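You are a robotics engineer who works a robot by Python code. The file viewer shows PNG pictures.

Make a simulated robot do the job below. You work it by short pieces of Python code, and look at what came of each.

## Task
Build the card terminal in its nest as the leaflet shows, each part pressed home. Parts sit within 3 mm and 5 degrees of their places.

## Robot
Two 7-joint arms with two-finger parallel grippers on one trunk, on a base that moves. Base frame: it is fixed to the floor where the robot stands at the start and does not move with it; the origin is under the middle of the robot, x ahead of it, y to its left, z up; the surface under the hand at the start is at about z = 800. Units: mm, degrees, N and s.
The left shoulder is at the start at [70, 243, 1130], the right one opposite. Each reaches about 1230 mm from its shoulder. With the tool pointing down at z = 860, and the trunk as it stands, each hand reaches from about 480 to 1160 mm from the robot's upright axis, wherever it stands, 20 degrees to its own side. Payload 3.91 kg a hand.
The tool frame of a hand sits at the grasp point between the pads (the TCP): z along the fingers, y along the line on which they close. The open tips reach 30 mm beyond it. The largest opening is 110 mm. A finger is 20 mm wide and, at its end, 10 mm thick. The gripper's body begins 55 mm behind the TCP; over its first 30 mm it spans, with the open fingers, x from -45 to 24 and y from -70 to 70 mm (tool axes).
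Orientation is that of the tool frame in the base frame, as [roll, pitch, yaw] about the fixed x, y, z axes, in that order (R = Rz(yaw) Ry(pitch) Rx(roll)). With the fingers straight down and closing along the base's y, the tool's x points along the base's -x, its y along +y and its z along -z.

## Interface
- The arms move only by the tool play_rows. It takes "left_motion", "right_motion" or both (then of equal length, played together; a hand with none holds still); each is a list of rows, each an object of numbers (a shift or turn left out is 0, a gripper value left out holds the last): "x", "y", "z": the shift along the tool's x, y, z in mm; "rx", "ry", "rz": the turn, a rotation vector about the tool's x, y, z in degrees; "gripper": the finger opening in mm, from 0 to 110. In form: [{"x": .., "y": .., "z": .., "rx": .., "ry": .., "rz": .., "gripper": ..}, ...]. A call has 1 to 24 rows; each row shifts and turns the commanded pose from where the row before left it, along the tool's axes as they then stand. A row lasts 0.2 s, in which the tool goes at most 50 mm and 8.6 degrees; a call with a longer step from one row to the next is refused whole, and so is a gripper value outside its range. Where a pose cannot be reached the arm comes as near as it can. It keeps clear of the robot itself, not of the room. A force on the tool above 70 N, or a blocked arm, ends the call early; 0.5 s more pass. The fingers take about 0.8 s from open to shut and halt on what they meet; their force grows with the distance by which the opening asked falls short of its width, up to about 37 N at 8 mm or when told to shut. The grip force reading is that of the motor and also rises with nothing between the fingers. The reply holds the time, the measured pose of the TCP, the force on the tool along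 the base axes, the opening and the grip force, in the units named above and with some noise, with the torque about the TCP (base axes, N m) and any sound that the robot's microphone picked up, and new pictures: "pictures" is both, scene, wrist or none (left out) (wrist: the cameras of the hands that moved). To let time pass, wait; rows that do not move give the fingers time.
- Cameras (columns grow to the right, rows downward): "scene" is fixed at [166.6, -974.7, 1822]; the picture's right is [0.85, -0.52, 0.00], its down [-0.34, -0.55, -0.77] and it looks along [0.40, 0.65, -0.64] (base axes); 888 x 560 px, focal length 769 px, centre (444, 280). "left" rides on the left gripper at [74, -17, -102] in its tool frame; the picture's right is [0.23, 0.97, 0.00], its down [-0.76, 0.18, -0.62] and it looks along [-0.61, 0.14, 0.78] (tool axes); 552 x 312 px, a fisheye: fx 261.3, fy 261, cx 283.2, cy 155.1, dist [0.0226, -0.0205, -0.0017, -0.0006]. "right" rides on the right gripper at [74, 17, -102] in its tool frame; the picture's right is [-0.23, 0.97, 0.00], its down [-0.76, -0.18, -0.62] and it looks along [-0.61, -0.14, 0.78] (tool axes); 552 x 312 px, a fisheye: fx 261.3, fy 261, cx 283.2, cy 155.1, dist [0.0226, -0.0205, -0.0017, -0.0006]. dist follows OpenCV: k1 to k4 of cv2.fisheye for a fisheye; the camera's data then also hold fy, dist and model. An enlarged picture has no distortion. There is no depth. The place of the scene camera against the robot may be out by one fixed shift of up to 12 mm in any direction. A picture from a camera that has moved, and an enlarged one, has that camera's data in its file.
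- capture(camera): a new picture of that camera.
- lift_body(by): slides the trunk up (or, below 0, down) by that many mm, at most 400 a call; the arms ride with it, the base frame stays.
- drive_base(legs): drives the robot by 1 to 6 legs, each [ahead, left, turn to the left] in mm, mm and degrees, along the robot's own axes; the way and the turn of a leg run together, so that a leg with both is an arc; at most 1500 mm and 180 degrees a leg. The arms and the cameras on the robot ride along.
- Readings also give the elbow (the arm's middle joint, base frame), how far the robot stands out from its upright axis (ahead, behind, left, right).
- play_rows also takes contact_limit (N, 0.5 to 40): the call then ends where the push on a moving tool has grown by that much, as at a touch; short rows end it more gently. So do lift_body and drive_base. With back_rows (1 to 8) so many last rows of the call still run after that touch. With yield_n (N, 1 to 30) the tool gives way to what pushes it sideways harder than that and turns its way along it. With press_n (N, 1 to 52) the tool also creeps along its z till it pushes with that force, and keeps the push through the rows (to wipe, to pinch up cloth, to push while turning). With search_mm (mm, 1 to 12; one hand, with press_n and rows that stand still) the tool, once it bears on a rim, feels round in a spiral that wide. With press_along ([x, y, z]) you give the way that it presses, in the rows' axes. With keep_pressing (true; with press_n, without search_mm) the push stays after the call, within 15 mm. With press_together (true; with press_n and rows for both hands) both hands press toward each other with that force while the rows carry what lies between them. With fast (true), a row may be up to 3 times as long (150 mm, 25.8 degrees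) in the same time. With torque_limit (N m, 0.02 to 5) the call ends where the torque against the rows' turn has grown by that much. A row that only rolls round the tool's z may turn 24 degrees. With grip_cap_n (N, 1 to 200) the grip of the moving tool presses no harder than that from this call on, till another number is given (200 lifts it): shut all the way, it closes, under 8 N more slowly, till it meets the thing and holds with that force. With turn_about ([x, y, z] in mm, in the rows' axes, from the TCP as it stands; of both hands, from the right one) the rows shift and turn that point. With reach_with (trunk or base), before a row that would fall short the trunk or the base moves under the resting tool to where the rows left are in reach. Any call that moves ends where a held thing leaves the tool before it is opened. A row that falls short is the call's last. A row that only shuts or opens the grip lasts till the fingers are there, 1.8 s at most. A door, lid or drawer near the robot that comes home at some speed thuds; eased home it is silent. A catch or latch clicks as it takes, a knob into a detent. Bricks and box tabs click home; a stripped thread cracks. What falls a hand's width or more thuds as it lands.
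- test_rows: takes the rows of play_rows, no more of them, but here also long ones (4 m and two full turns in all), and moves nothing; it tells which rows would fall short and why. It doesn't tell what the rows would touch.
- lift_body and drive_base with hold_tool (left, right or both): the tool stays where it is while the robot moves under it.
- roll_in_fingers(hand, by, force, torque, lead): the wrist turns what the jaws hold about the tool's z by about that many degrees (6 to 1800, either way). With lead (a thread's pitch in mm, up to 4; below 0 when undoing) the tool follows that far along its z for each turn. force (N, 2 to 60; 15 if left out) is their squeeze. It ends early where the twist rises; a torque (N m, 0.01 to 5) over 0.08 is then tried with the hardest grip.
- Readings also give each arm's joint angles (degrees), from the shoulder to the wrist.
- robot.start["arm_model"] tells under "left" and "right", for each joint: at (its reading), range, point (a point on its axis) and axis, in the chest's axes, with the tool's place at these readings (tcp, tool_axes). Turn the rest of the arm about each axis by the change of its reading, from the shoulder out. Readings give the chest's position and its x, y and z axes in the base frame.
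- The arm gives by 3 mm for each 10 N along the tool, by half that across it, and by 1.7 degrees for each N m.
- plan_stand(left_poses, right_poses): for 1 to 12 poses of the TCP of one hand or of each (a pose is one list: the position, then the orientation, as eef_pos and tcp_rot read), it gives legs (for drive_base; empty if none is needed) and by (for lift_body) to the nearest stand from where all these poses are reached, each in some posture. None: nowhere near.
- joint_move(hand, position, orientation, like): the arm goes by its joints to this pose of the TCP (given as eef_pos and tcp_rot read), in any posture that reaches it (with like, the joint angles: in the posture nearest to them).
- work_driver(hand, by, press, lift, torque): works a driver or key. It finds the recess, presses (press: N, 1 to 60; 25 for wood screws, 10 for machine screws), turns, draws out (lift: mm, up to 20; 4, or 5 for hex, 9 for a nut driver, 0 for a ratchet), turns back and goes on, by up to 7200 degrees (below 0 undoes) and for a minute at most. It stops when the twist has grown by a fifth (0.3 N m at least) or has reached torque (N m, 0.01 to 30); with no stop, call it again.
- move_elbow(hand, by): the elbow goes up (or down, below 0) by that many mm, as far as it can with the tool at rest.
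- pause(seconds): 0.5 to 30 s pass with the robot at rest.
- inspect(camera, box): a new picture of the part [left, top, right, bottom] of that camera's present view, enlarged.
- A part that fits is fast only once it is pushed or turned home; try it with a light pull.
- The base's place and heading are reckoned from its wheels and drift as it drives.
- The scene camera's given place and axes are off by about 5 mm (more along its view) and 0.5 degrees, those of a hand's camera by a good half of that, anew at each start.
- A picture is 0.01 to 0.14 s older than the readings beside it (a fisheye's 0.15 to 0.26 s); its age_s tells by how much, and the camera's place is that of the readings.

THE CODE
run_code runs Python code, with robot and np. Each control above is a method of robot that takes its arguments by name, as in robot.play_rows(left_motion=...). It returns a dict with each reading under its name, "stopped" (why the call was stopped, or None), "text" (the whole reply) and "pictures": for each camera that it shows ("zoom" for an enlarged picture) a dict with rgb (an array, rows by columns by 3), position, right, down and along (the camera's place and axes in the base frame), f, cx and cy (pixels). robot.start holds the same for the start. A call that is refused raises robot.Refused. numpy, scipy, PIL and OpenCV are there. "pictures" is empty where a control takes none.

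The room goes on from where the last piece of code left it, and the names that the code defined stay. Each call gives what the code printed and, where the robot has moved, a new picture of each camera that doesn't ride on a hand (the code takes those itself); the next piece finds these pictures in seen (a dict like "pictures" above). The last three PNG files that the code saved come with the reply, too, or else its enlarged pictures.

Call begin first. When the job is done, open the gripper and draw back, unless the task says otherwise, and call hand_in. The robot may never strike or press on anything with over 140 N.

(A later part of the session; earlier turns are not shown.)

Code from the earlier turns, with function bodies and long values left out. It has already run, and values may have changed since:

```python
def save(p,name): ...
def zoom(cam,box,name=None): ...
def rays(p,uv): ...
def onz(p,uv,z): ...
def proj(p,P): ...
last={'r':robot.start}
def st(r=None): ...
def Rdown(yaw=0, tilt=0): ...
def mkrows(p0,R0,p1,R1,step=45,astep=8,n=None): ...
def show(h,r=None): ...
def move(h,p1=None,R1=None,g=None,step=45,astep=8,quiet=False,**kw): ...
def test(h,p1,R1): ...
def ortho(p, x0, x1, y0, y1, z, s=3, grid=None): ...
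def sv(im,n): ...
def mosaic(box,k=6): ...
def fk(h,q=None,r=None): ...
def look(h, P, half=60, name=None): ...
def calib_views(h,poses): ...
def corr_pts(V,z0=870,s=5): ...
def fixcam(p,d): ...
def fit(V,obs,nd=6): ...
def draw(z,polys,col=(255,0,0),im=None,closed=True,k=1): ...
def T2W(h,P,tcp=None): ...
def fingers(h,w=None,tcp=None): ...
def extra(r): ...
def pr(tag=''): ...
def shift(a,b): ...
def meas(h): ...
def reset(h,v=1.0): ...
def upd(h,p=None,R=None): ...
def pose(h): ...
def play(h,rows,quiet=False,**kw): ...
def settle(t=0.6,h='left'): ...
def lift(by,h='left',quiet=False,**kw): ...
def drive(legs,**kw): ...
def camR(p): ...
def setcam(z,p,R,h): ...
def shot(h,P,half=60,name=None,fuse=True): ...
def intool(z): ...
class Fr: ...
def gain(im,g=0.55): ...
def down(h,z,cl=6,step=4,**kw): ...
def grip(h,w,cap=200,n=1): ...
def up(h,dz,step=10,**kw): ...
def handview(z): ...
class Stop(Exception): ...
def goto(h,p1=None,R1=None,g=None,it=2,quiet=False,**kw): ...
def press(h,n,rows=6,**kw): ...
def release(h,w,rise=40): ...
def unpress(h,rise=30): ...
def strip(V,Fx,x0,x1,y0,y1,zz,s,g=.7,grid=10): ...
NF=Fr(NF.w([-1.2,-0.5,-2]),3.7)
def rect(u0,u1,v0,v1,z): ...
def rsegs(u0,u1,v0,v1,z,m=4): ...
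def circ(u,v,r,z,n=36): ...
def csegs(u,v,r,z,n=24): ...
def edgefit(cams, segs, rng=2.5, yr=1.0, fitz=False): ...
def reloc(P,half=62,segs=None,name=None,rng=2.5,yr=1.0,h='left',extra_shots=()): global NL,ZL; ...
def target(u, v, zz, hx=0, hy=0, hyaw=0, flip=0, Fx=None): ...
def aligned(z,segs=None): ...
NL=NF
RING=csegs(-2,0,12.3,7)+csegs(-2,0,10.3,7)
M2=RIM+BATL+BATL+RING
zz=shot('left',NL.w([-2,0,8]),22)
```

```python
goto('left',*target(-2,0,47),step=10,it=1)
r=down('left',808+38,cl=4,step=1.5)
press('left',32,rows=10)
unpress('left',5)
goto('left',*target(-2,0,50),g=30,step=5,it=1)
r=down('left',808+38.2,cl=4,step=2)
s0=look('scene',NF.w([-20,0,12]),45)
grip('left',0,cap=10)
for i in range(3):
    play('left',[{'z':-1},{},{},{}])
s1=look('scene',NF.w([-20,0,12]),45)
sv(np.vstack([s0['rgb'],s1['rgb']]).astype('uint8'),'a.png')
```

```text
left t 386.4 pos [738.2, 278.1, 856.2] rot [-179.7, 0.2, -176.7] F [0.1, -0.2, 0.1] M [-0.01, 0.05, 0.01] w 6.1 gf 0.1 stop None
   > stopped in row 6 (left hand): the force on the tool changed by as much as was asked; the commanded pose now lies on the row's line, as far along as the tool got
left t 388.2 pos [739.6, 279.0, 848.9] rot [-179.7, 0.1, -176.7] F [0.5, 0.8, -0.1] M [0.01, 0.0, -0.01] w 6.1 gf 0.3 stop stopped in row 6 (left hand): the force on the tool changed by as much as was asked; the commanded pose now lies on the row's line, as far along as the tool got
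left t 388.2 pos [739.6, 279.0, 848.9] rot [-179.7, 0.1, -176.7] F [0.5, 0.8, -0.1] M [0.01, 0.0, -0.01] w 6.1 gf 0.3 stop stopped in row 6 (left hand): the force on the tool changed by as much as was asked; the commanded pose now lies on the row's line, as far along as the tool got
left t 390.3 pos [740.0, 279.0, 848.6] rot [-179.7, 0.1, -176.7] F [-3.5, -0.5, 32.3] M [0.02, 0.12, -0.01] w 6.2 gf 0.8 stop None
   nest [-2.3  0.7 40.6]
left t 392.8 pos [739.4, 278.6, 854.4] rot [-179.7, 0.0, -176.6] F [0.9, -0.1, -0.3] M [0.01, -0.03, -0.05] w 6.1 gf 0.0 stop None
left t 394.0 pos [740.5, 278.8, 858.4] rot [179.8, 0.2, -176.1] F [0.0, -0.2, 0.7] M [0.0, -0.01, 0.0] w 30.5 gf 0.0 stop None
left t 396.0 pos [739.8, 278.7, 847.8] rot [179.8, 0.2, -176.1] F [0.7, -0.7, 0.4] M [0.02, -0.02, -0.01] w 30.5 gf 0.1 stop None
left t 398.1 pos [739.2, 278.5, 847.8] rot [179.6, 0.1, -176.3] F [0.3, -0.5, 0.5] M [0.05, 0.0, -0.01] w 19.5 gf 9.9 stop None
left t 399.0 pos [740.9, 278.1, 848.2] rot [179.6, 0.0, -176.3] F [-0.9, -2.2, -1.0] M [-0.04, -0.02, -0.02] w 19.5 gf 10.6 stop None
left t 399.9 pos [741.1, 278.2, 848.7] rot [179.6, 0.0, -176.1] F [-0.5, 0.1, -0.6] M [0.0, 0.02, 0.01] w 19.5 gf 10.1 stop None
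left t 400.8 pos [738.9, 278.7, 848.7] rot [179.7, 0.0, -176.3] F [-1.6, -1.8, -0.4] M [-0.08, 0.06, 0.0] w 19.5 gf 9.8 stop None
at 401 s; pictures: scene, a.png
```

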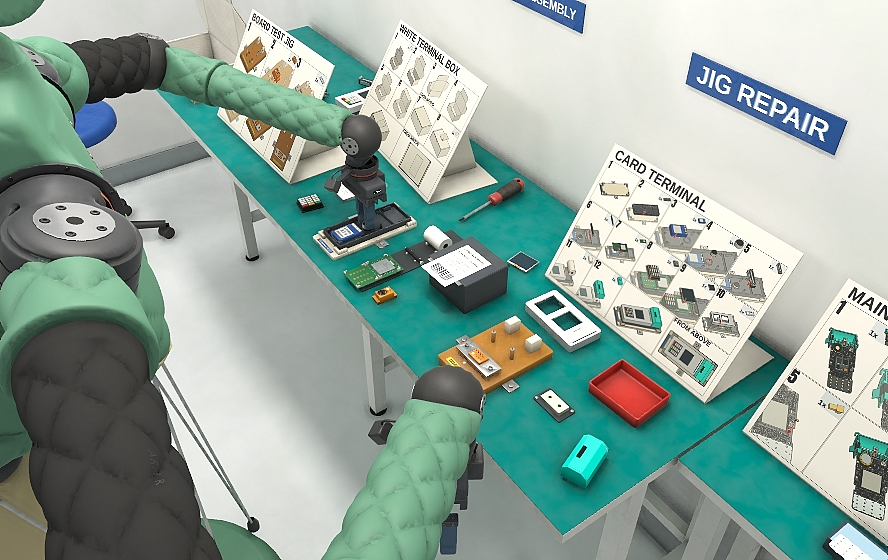

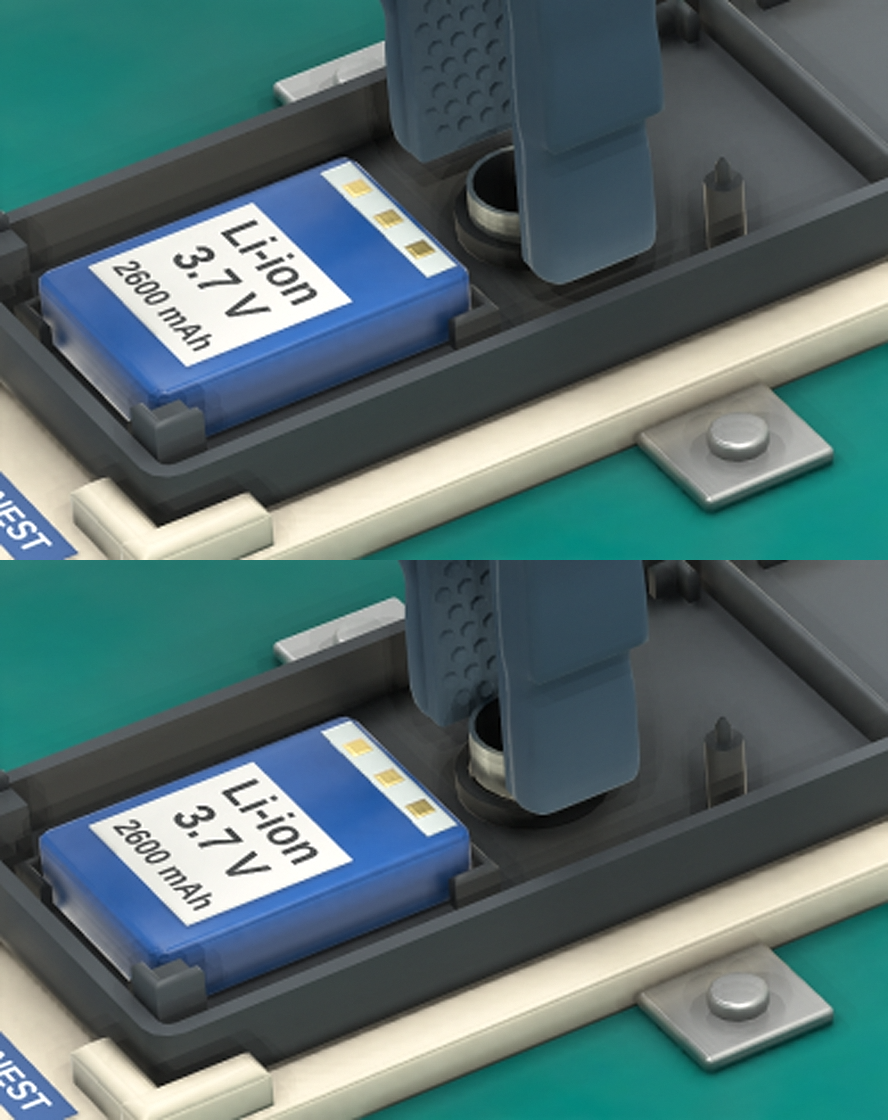

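```python
press('left',5,rows=8)
release('left',28,15)
z=reloc([-25,0,12],50,M2)
goto('left',*target(-2,0,48),g=7,step=5,it=1)
r=down('left',808+38,cl=4,step=1.5)
press('left',20,rows=8)
unpress('left',25)
goto('left',NF.w([10,0,85]),Rdown(3.7),g=60)
z=reloc([-15,0,12],60,M2)
zz=shot('left',NL.w([-2,0,8]),22); 
with np.printoptions(precision=2): print(edgefit([NL.cam(zz)],csegs(-2,0,10,12)+csegs(-2,0,8.9,12),yr=0),edgefit([NL.cam(zz)],RING,yr=0))
sv(gain(draw(NL.cam(zz),[circ(-2,0,10,12),circ(-2,0,12.3,7)],k=1.2),.7),'a.png')
look('scene',NF.w([-2,0,12]),30,'b.png');
```

```text
left t 402.6 pos [740.4, 277.8, 846.6] rot [179.7, -0.1, -176.3] F [-4.2, -2.7, 5.2] M [-0.06, 0.07, 0.03] w 19.5 gf 10.3 stop None
   nest [-2.  -0.5 38.6]
  ease [-2.9, -1.2, 2.9] [740.5, 277.6, 846.6]
  ease [-2.3, -2.0, 1.8] [740.5, 277.7, 846.6]
left t 405.0 pos [741.2, 279.4, 847.7] rot [179.9, 0.3, -176.2] F [-0.9, -0.3, 0.6] M [-0.01, 0.01, 0.01] w 28.3 gf 0.1 stop None
left t 406.5 pos [740.7, 279.1, 861.9] rot [179.9, 0.2, -176.2] F [0.3, 0.0, 0.1] M [0.0, -0.01, 0.03] w 28.3 gf 0.0 stop None
reloc [ 0.56  0.38 -0.03] hand in nest [-1.79  0.75 54.57]
left t 408.0 pos [739.9, 278.7, 854.5] rot [179.6, -0.2, -176.3] F [0.5, -0.4, -0.4] M [-0.02, 0.0, 0.01] w 10.2 gf 0.0 stop None
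   > stopped in row 7 (left hand): the force on the tool changed by as much as was asked; the commanded pose now lies on the row's line, as far along as the tool got
left t 409.9 pos [740.2, 277.6, 849.4] rot [179.7, -0.4, -176.2] F [-0.4, -0.2, 0.1] M [0.03, 0.04, 0.03] w 9.3 gf 0.0 stop stopped in row 7 (left hand): the force on the tool changed by as much as was asked; the commanded pose now lies on the row's line, as far along as the tool got
left t 409.9 pos [740.2, 277.6, 849.4] rot [179.7, -0.4, -176.2] F [-0.4, -0.2, 0.1] M [0.03, 0.04, 0.03] w 9.3 gf 0.0 stop stopped in row 7 (left hand): the force on the tool changed by as much as was asked; the commanded pose now lies on the row's line, as far along as the tool got
left t 411.6 pos [740.4, 277.8, 849.6] rot [180.0, 0.0, -176.1] F [-2.1, 1.5, 20.5] M [0.03, 0.04, -0.01] w 7.4 gf 2.7 stop None
   nest [-2.  -0.5 41.6]
left t 414.0 pos [739.2, 277.7, 880.6] rot [179.9, -0.1, -176.1] F [-0.2, -0.2, 0.2] M [0.0, 0.01, 0.0] w 6.5 gf 0.1 stop None
left t 416.1 pos [751.7, 280.0, 892.4] rot [180.0, 0.2, -176.6] F [0.0, 0.1, -0.4] M [-0.01, 0.0, -0.02] w 59.9 gf 0.1 stop None
reloc [0.2  0.34 0.21] hand in nest [ 9.71  0.01 84.85]
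[0.85 0.22 0.58] [2.56 0.56 0.2 ]
at 416 s; pictures: scene, a.png, b.png
```

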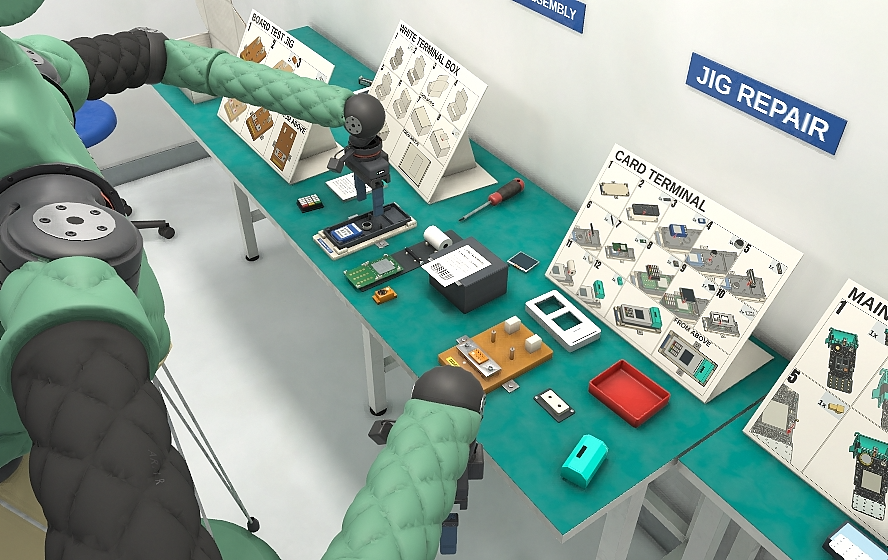

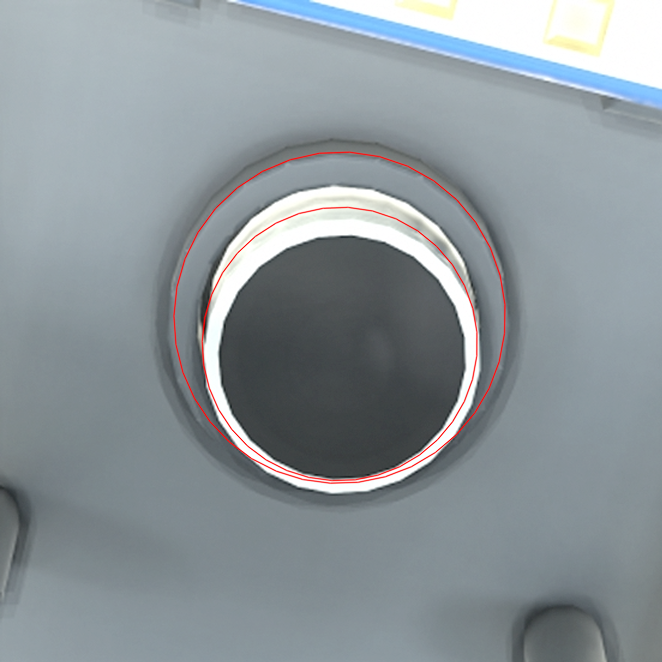

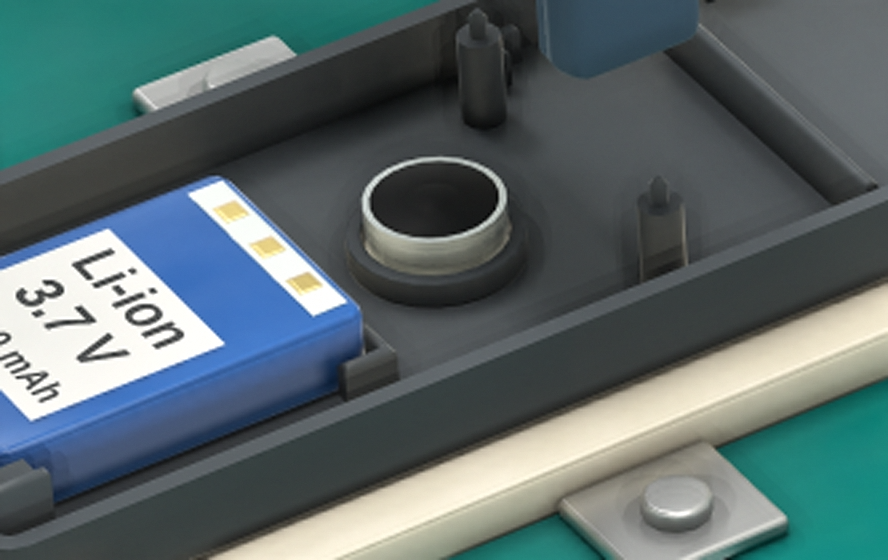

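```python
S1=seen['scene']
for n,uv,zz in [('stool hub',(101,227),90),('caster',(128,274),30),('caster2',(166,233),30),('caster3',(124,209),30),('leg',(252,259),0),('leg2',(378,413),0)]:
    print(n,onz(S1,uv,zz)[0])
for zz in (450,550,650): print('seat',zz,onz(S1,(66,122),zz)[0])
# leaflet top corners: lie straight back from the bottom corners
def topcorner(b,uv,yawdeg):
    d=rays(S1,uv)[0]; o=S1['position']; n=np.array([-np.sin(np.radians(yawdeg)),np.cos(np.radians(yawdeg)),0]); t=(np.array(b)-o)@n/(d@n); return o+d*t
print('BJ',topcorner([678,568,800],(335,66),4.9),topcorner([641,996,800],(252,10),4.9))
print('WT',topcorner([919,319,800],(489,84),-2.7),topcorner([939,746,800],(402,21),-2.7))
print('CT',topcorner([990,-40,800],(614,145),3))
print('box',onz(S1,[(195,103),(232,92)],800),onz(S1,[(155,43),(186,72)],900))
print(robot.plan_stand(left_poses=[[1080,930,835,180,0,180],[1080,930,1150,180,0,180]])['text'])
zoom('scene',[130,0,430,189],'a.png');
```

```text
stool hub [ 299.1 1737.    90. ]
caster [ 319.8 1478.9   30. ]
caster2 [ 510.7 1656.8   30. ]
caster3 [ 412.4 1909.9   30. ]
leg [ 747.4 1363.5    0. ]
leg2 [801.7 441.7   0. ]
seat 450 [ 314.7 1914.5  450. ]
seat 550 [ 303.9 1703.9  550. ]
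seat 650 [ 293.1 1493.4  650. ]
BJ [ 829.8  581.  1061.3] [ 791.7 1008.9 1061.4]
WT [1074.6  311.7 1065.4] [1094.5  738.7 1059.8]
CT [1133.2  -32.5 1064.7]
box [[ 612.4 1101.8  800. ]
 [ 725.8 1112.7  800. ]] [[ 587.1 1332.2  900. ]
 [ 604.9 1091.   900. ]]
legs: [[300.0, 225.0, 0.0]]
by: 0.0
at 416 s; pictures: scene, a.png
```

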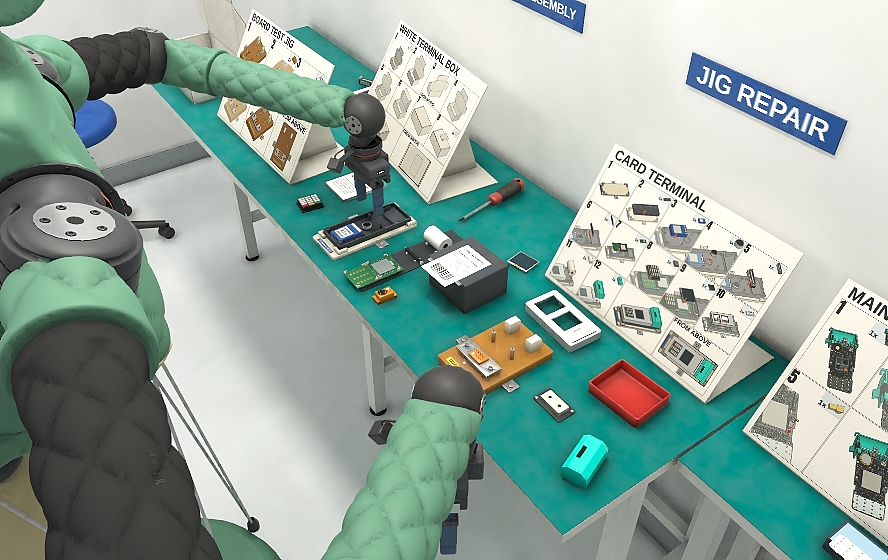

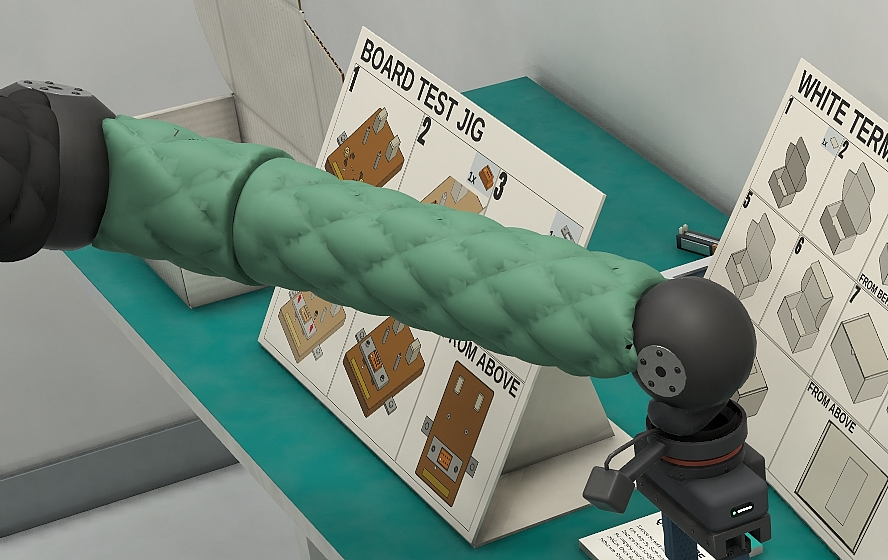

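```python
LEAF={'BJ':([668,545,800],[634,970,800],[787,985,1070],[825,560,1070]),'WT':([915,305,800],[935,728,800],[1090,720,1070],[1070,298,1070]),'CT':([990,-45,800],[1012,-465,800],[1155,-457,1070],[1133,-38,1070])}
LP={k:np.array([(1-a)*((1-b)*np.array(v[0])+b*np.array(v[1]))+a*((1-b)*np.array(v[3])+b*np.array(v[2])) for a in np.linspace(0,1,16) for b in np.linspace(0,1,22)]) for k,v in LEAF.items()}
def segd(P,a,b):
    t=np.clip((P-a)@(b-a)/((b-a)@(b-a)),0,1); return np.linalg.norm(P-(a+t[:,None]*(b-a)),axis=1).min()
def clear(h='left'):
    p,R=meas(h); w=p+R.apply([0,0,-190]); e=np.array(last['r'][h+'_elbow']); s=fk(h)[1]
    out={k:(round(segd(P,s,e)),round(segd(P,e,w)),round(segd(P,w,p)),round(np.linalg.norm(P-(p+R.apply([74,-17,-102])),axis=1).min())) for k,P in LP.items()}
    print('elbow',e,'q',last['r'][h+'_joint angles'],'axis distances (upper,fore,hand,cam)',out); return out
goto('left',[660,300,1060],Rdown(0),g=60,it=1)
move('right',[420,-480,950],Rdown(-30))
lift(178)
clear()
drive([[0,640,0]])
clear(); print(last['r']['stands out'])
```

```text
left t 418.2 pos [662.0, 300.9, 1058.6] rot [179.9, 0.1, -179.9] F [0.6, 0.3, -0.3] M [-0.02, 0.0, 0.02] w 59.9 gf 0.2 stop None
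right t 419.1 pos [420.4, -480.6, 951.1] rot [179.9, 0.2, 149.8] F [0.1, -0.7, -0.4] M [0.0, -0.01, 0.02] w 109.8 gf 0.1 stop None
left t 421.8 pos [661.7, 301.3, 1234.4] rot [179.9, 0.1, 180.0] F [-0.1, 0.9, -0.6] M [0.04, 0.03, 0.0] w 59.9 gf 0.0 stop None
elbow [ 385.8  721.4 1384.1] q [64.4, 65.7, -67.7, 129.5, 81.0, -95.5, 61.4] axis distances (upper,fore,hand,cam) {'BJ': (527, 442, 347, 451), 'WT': (766, 541, 436, 551), 'CT': (1071, 680, 600, 687)}
base [80.1, 629.3, -0.1] stop None
elbow [ 385.9 1348.5 1386.5] q [64.4, 65.7, -67.6, 129.6, 81.1, -95.5, 61.4] axis distances (upper,fore,hand,cam) {'BJ': (621, 380, 212, 339), 'WT': (973, 597, 501, 602), 'CT': (1401, 1134, 1088, 1129)}
[640.0, 270.0, 808.0, 863.0]
at 427 s; pictures: scene
```

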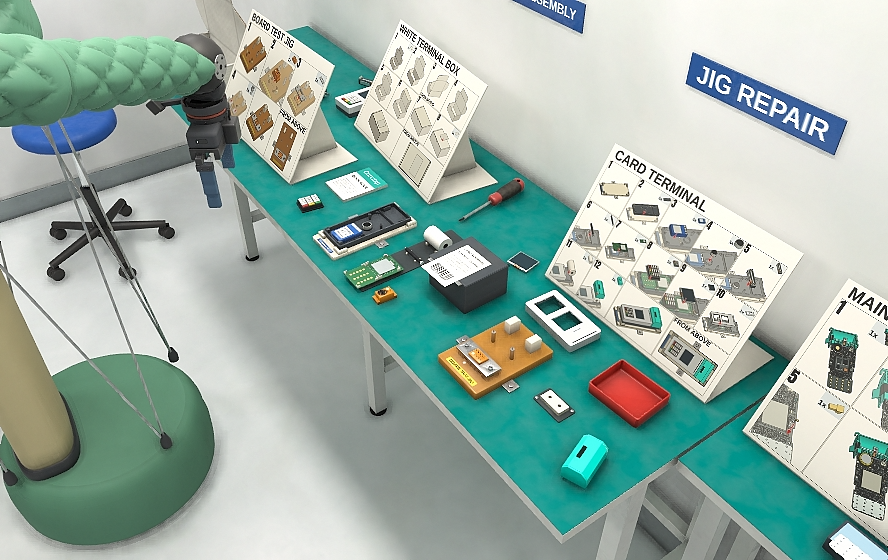

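```python
drive([[160,0,0]])
goto('left',[1000,920,1200],Rdown(0),g=110,it=1); clear()
p=shot('left',[1020,900,800],230,'b.png')
sv(ortho(p,780,1200,660,1150,810,2,20),'a.png')
```

```text
base [240.6, 626.5, 0.1] stop None
left t 432.7 pos [1002.6, 918.4, 1199.0] rot [-179.9, 0.0, 179.8] F [-0.1, -0.7, 0.2] M [0.01, 0.0, 0.0] w 109.8 gf 0.0 stop None
elbow [ 647.3 1276.4 1350.8] q [66.3, 52.2, -68.6, 105.2, 76.7, -95.5, 49.6] axis distances (upper,fore,hand,cam) {'BJ': (423, 321, 245, 267), 'WT': (761, 386, 252, 335), 'CT': (1292, 1017, 974, 989)}
at 433 s; pictures: scene, b.png, a.png
```

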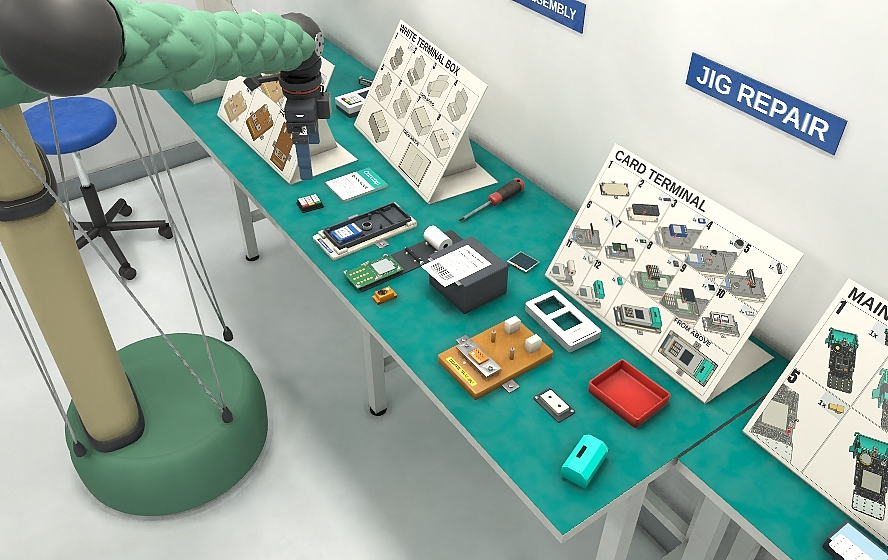

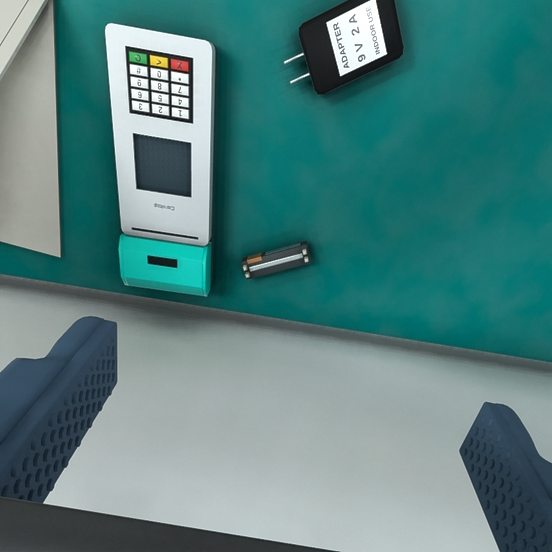

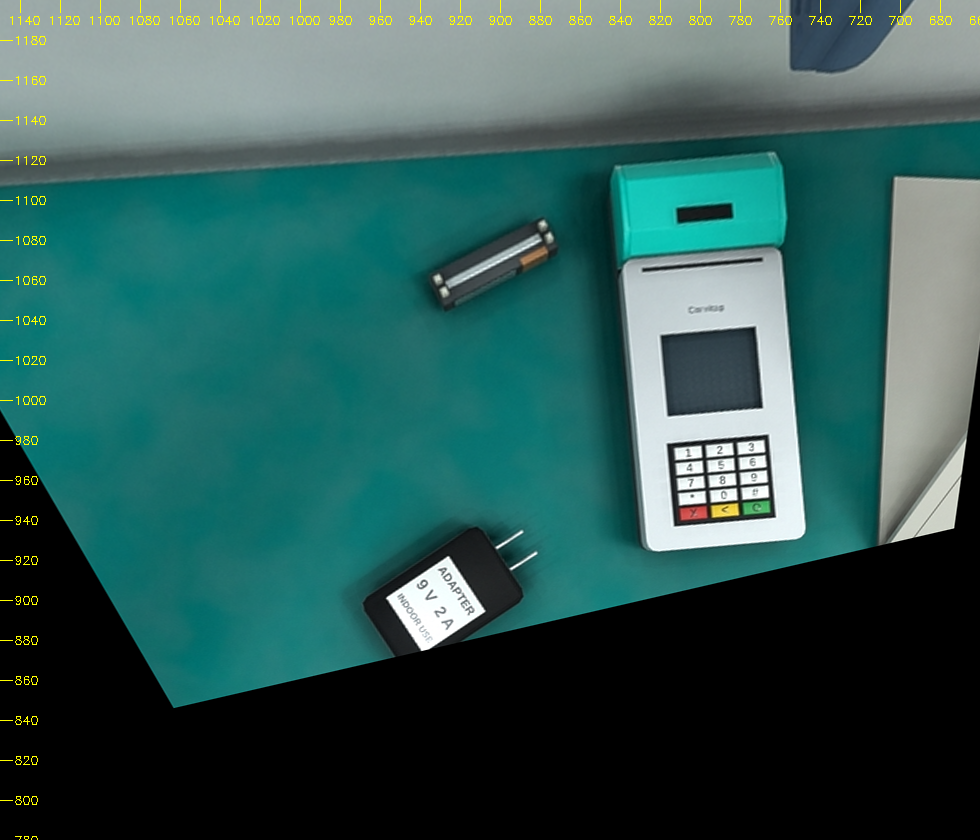

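```python
r=robot.move_elbow(hand='left',by=80); st(r); extra(r); settle(); clear()
goto('left',[1010,905,1050],Rdown(10),it=1); clear()
goto('left',[1020,903,950],Rdown(20),it=1); clear()
PR=[shot('left',[1060,890,810],85,'b.png')]
sv(ortho(PR[0],1000,1160,790,970,814,5,10),'a.png')
```

```text
elbow [ 655.1 1287.8 1430.6] q [81.2, 54.1, -88.1, 105.3, 83.5, -86.0, 51.3] axis distances (upper,fore,hand,cam) {'BJ': (475, 352, 245, 266), 'WT': (791, 385, 252, 335), 'CT': (1292, 1016, 973, 989)}
left t 436.5 pos [1008.8, 905.3, 1053.4] rot [-179.9, -0.1, -170.0] F [-0.1, -0.5, 0.6] M [0.01, -0.01, -0.02] w 109.8 gf 0.0 stop None
elbow [ 668.3 1259.7 1366.5] q [72.5, 50.3, -91.7, 99.3, 76.2, -76.5, 61.0] axis distances (upper,fore,hand,cam) {'BJ': (418, 243, 214, 166), 'WT': (745, 267, 194, 233), 'CT': (1293, 967, 950, 938)}
left t 438.7 pos [1019.0, 904.9, 949.2] rot [180.0, 0.1, -160.0] F [0.4, 0.1, 0.0] M [0.05, 0.0, 0.01] w 109.8 gf 0.0 stop None
elbow [ 677.3 1233.3 1319. ] q [66.3, 46.4, -92.9, 91.7, 72.0, -70.7, 69.0] axis distances (upper,fore,hand,cam) {'BJ': (368, 177, 224, 158), 'WT': (704, 210, 181, 178), 'CT': (1290, 952, 947, 916)}
at 439 s; pictures: scene, b.png, a.png
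```

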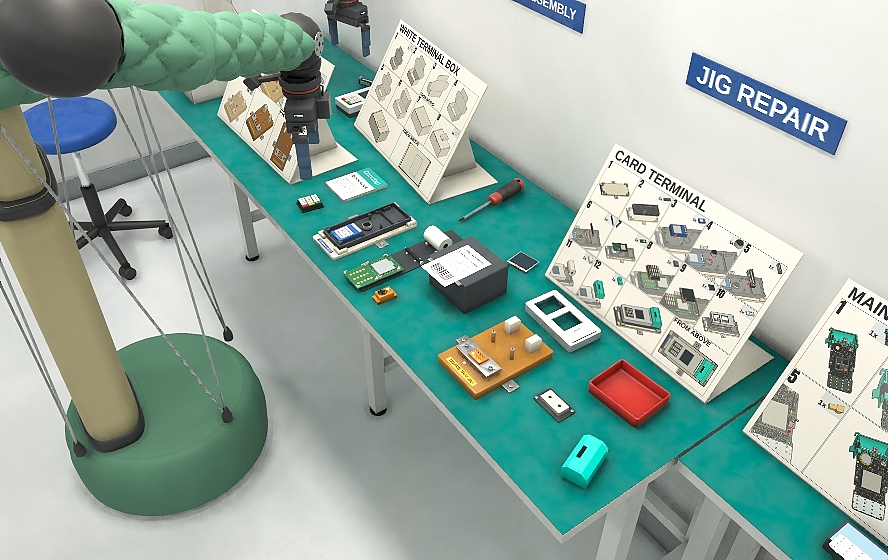

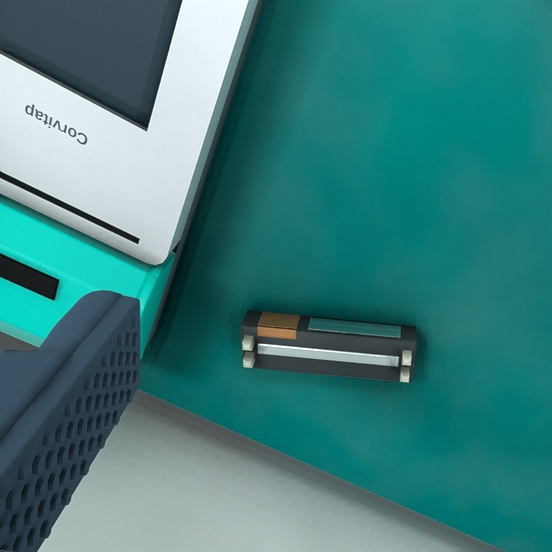

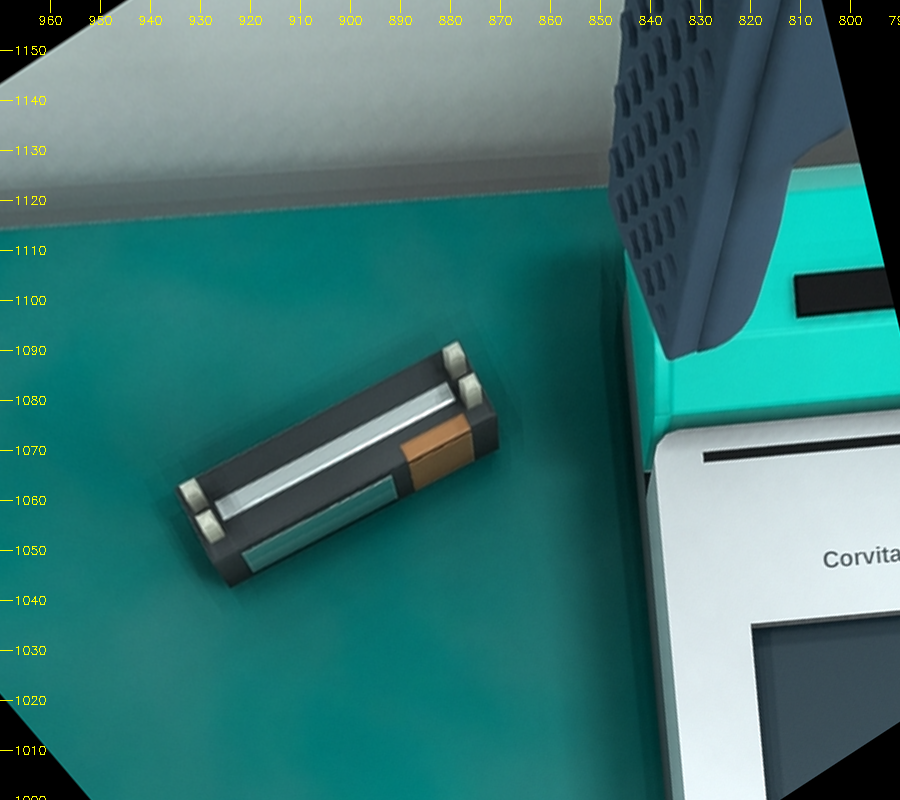

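```python
r=robot.move_elbow(hand='left',by=70); st(r); extra(r); settle(); clear()
F=Fr([1069.5,902.5,800],26)
RP=Rdown(26,-17)
def tipto(P,R): return np.array(P,float)-R.apply([0,0,30])
goto('left',tipto(F.w([-10,0,95]),RP),RP,g=71,step=20,it=1); clear()
goto('left',tipto(F.w([-8,1,52]),RP),RP,step=10); clear()
PR.append(shot('left',F.w([-5,-8,10]),55,'b.png'))
sv(strip(PR,F,-35,35,-65,50,14,6,.8),'a.png')
look('scene',F.w([0,0,60]),110,'c.png');
```

```text
elbow [ 713.6 1221.3 1388.5] q [78.8, 44.5, -111.3, 91.6, 79.6, -61.2, 71.6] axis distances (upper,fore,hand,cam) {'BJ': (401, 201, 224, 158), 'WT': (703, 210, 181, 178), 'CT': (1289, 952, 947, 916)}
left t 442.4 pos [1052.6, 891.8, 924.3] rot [-179.9, 16.9, -153.7] F [0.2, 0.0, 0.0] M [0.02, -0.04, 0.01] w 85.7 gf 0.0 stop None
elbow [ 732.  1203.9 1378. ] q [77.8, 41.2, -113.9, 91.6, 58.2, -57.7, 92.8] axis distances (upper,fore,hand,cam) {'BJ': (380, 177, 208, 183), 'WT': (676, 174, 160, 129), 'CT': (1282, 916, 916, 880)}
left t 445.5 pos [1054.5, 897.5, 881.2] rot [-179.9, 17.0, -153.7] F [-0.1, 0.1, -0.8] M [0.01, 0.05, 0.03] w 70.8 gf 0.0 stop None
elbow [ 733.  1188.1 1352.4] q [74.6, 39.5, -114.2, 87.4, 56.7, -54.8, 92.8] axis distances (upper,fore,hand,cam) {'BJ': (352, 154, 207, 205), 'WT': (653, 168, 161, 123), 'CT': (1275, 919, 919, 884)}
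at 446 s; pictures: scene, b.png, a.png, c.png
```

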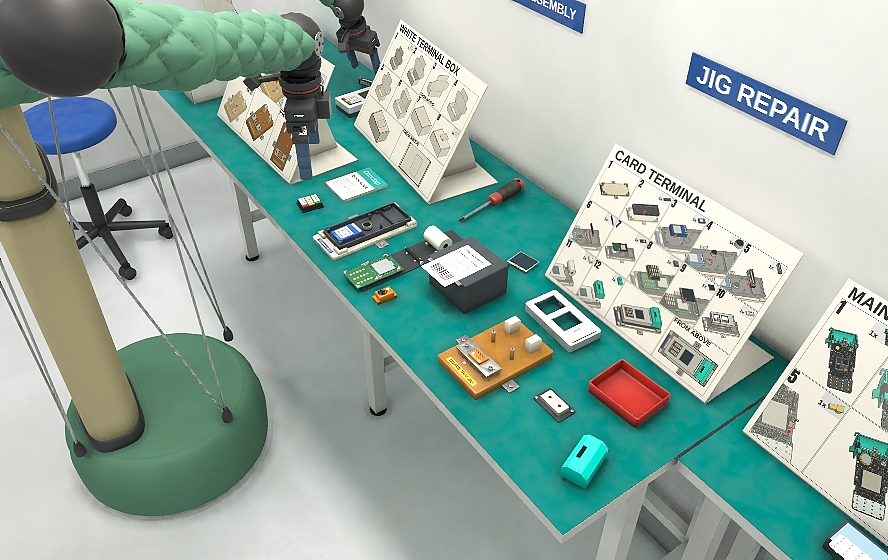

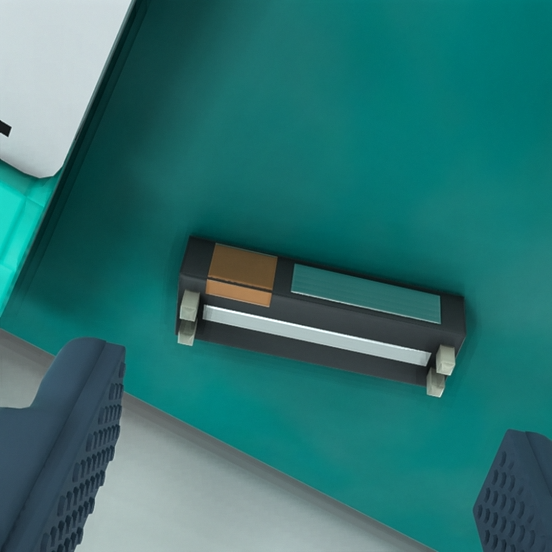

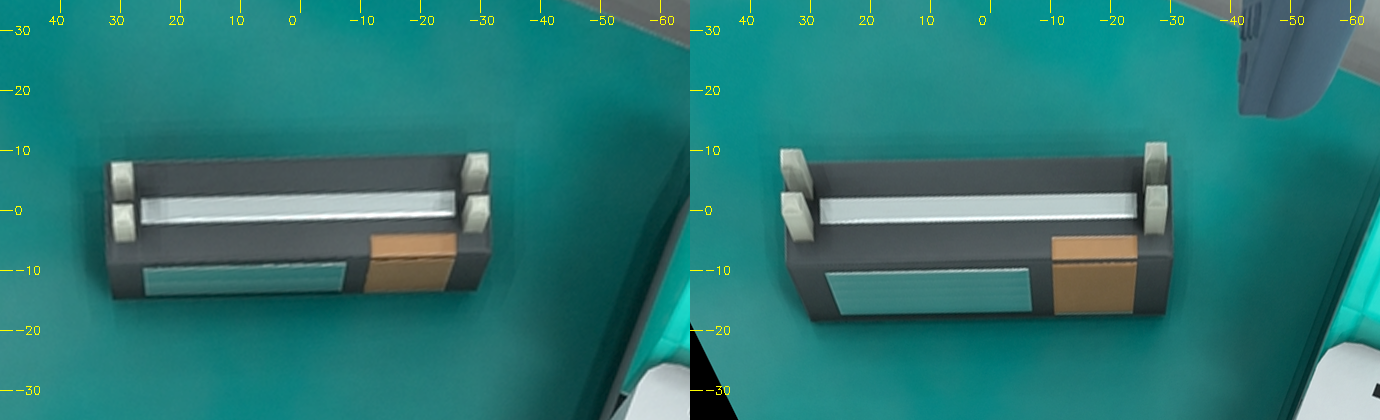

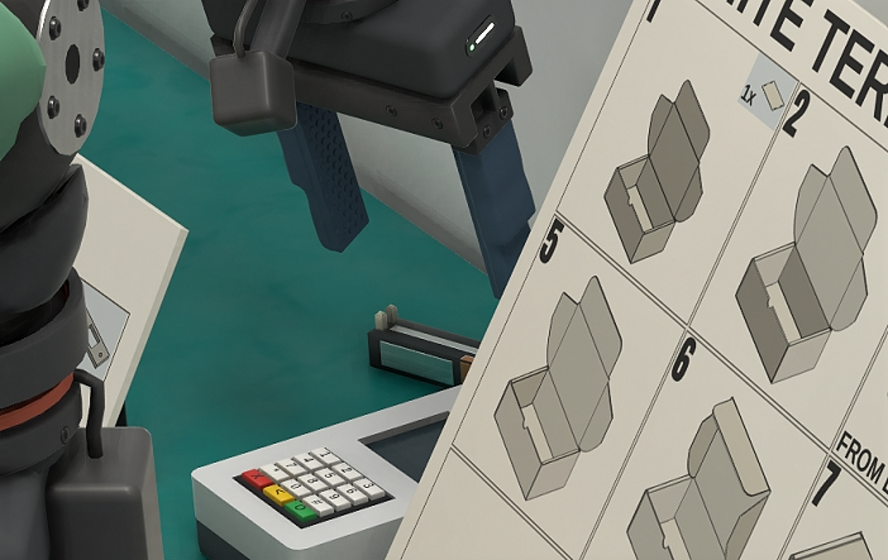

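```python
F=Fr(F.w([0,1.6,0]),26.7); RP=Rdown(26.7,-17)
goto('left',tipto(F.w([-4,0,28]),RP),RP,g=None,step=4,contact_limit=4,it=1); clear()
z=shot('left',F.w([0,-10,10]),55,'b.png')
sv(strip([z],F,-35,35,-65,50,14,6,.8),'a.png')
```

```text
left t 447.8 pos [1057.3, 898.4, 855.9] rot [179.9, 16.8, -153.3] F [-0.5, 0.7, -0.1] M [0.01, 0.03, 0.02] w 70.8 gf 0.1 stop None
elbow [ 733.5 1175.3 1342.2] q [73.2, 38.1, -114.8, 84.6, 56.5, -53.1, 93.1] axis distances (upper,fore,hand,cam) {'BJ': (336, 143, 213, 220), 'WT': (639, 162, 158, 118), 'CT': (1269, 918, 918, 883)}
at 448 s; pictures: scene, b.png, a.png
```

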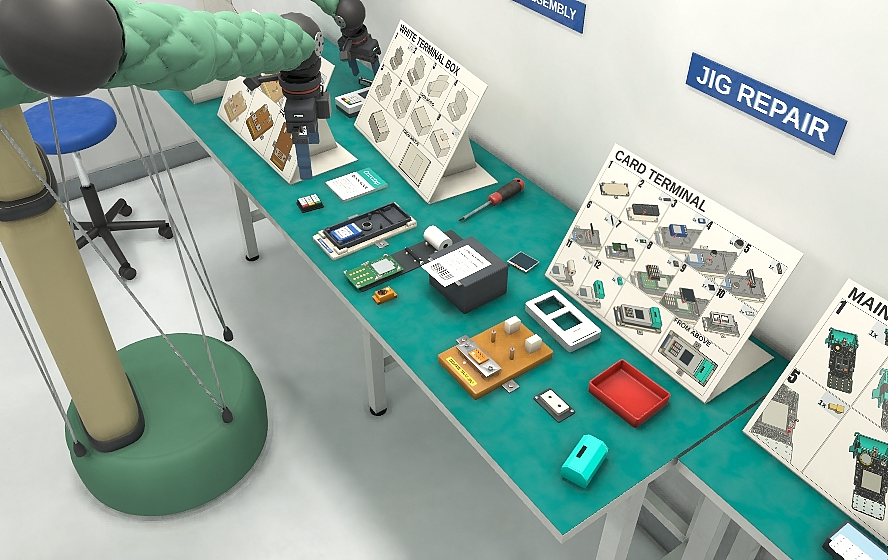

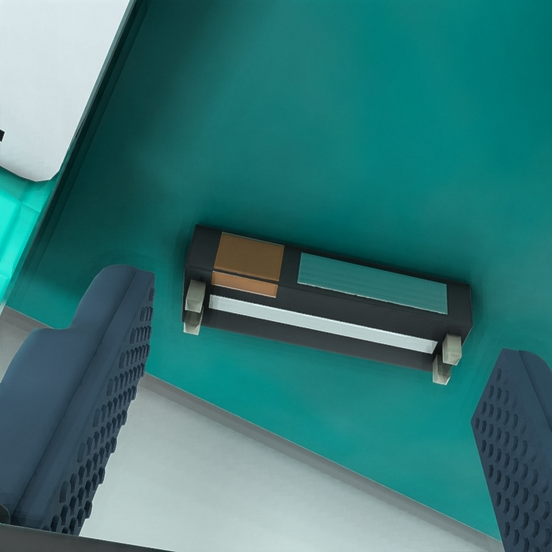

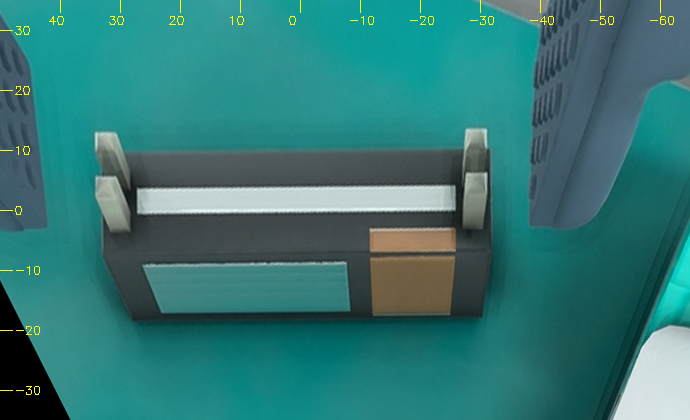

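```python
goto('left',tipto(F.w([0,0.4,17]),RP),RP,step=3,contact_limit=4,it=1)
goto('left',tipto(F.w([1.5,0.4,6]),RP),RP,step=3,contact_limit=4,it=1); clear()
z=shot('left',F.w([0,-10,10]),55,'b.png')
grip('left',0,cap=200)
zpick=pose('left')[0][2]
goto('left',pose('left')[0]+F.R.apply([-5,0,25]),RP,step=5,it=1)
z=shot('left',T2W('left',[0,0,25]),50,'a.png')
```

```text
left t 449.6 pos [1061.1, 898.9, 844.9] rot [179.9, 16.8, -153.3] F [1.2, 0.9, -0.2] M [-0.02, -0.04, 0.01] w 70.8 gf 0.1 stop None
left t 451.3 pos [1063.2, 901.2, 834.2] rot [179.9, 16.8, -153.3] F [0.0, -0.6, 0.4] M [0.01, 0.01, 0.0] w 70.8 gf 0.1 stop None
elbow [ 736.2 1170.2 1325.1] q [71.5, 37.1, -114.4, 81.6, 56.4, -51.7, 92.1] axis distances (upper,fore,hand,cam) {'BJ': (319, 135, 223, 236), 'WT': (627, 159, 158, 117), 'CT': (1265, 920, 920, 885)}
left t 452.8 pos [1062.5, 901.0, 834.3] rot [-180.0, 16.9, -153.3] F [0.1, 0.4, 0.0] M [-0.04, -0.01, 0.0] w 62.8 gf 37.4 stop None
left t 454.7 pos [1058.1, 898.0, 859.7] rot [-180.0, 16.9, -153.3] F [0.1, -0.7, -0.1] M [0.02, 0.0, -0.02] w 62.8 gf 36.8 stop None
at 455 s; pictures: scene, b.png, a.png
```

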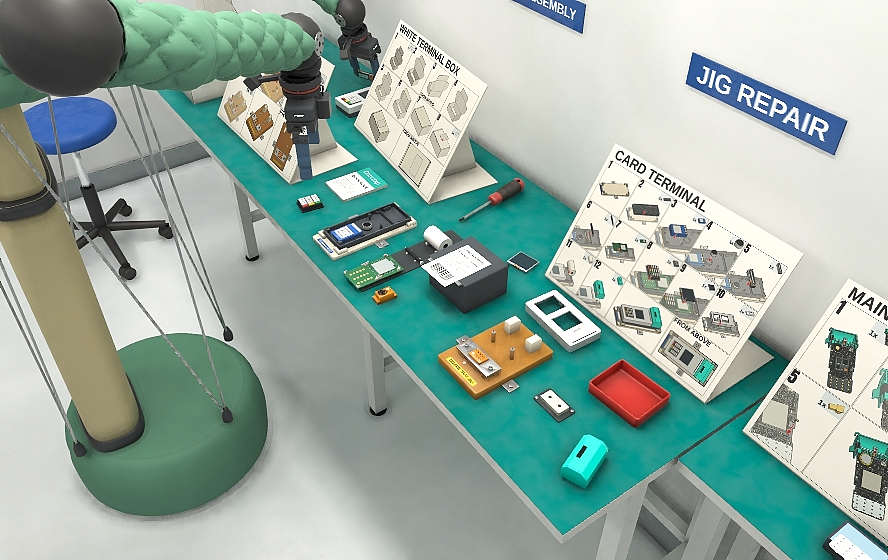

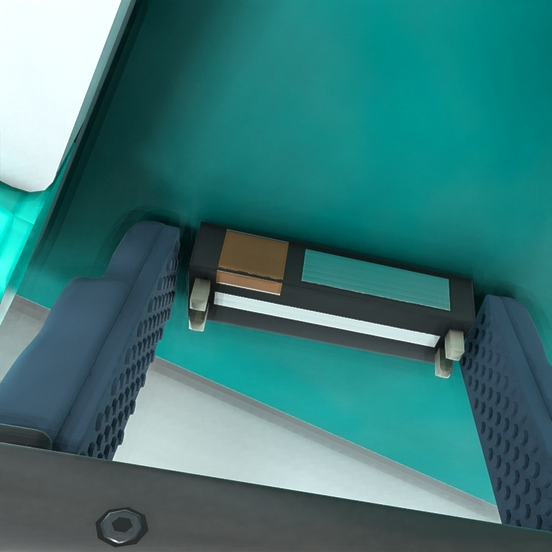

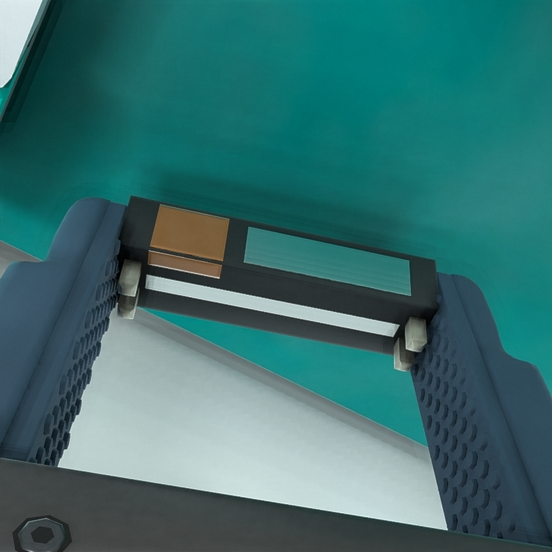

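```python
goto('left',[1030,900,960],RP,step=14,it=1)
goto('left',[1010,900,1180],Rdown(5,-17),step=14,it=1); clear()
r=drive([[-160,-630,0]]); show('left'); clear()
```

```text
left t 457.9 pos [1027.8, 899.4, 958.3] rot [-179.9, 16.8, -153.4] F [0.5, 0.2, 0.3] M [0.04, 0.02, -0.01] w 62.8 gf 37.5 stop None
left t 462.1 pos [1008.6, 898.7, 1179.2] rot [-180.0, 17.1, -175.1] F [0.9, 0.6, -0.3] M [0.03, -0.02, 0.02] w 62.8 gf 37.0 stop None
elbow [ 661.6 1284.4 1507. ] q [96.6, 53.3, -111.6, 111.8, 70.6, -66.2, 69.1] axis distances (upper,fore,hand,cam) {'BJ': (519, 331, 239, 216), 'WT': (815, 366, 225, 300), 'CT': (1293, 993, 951, 956)}
base [74.6, 4.7, -0.5] stop None
left t 468.1 pos [846.8, 272.6, 1180.4] rot [-179.9, 17.1, -175.3] F [0.7, -0.4, -0.7] M [-0.02, -0.01, 0.0] w 62.8 gf 36.9 stop None
elbow [ 503.2  656.9 1510.9] q [96.5, 53.4, -111.6, 111.8, 70.7, -66.2, 69.1] axis distances (upper,fore,hand,cam) {'BJ': (540, 397, 309, 372), 'WT': (731, 405, 250, 376), 'CT': (1027, 544, 436, 514)}
at 468 s; pictures: scene
```

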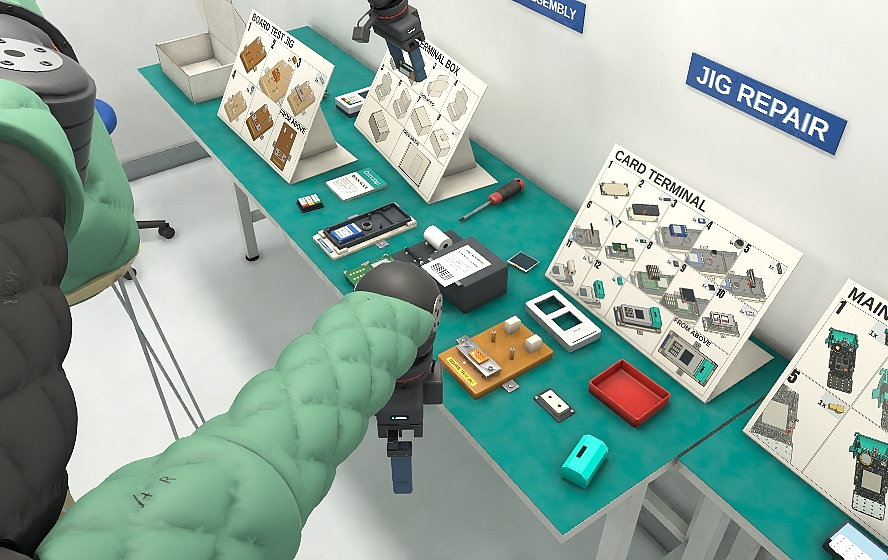

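```python
lift(-178); clear()
goto('left',NF.w([20,0,120]),Rdown(3.7,-17),step=14)
z=shot('left',NF.w([-20,0,10]),90,'b.png')
sv(gain(ortho(NF.cam(z),-125,110,-70,70,14,4,10),.8),'a.png')
with np.printoptions(precision=2): print(edgefit([NF.cam(z)],M2,rng=12,yr=2))
```

```text
left t 470.9 pos [845.3, 271.3, 1001.3] rot [-179.9, 17.1, -175.3] F [0.2, -0.2, -0.5] M [-0.06, 0.02, 0.03] w 62.8 gf 37.0 stop None
elbow [ 501.3  657.8 1329.4] q [96.3, 53.3, -111.3, 111.6, 70.6, -66.3, 69.0] axis distances (upper,fore,hand,cam) {'BJ': (407, 264, 289, 320), 'WT': (637, 301, 164, 290), 'CT': (961, 470, 384, 450)}
left t 474.2 pos [762.0, 280.4, 928.5] rot [179.8, 16.9, -176.2] F [0.4, 0.3, -1.2] M [0.01, -0.01, -0.01] w 62.8 gf 37.4 stop None
[-5.49  1.01 -0.13]
at 474 s; pictures: scene, b.png, a.png
```

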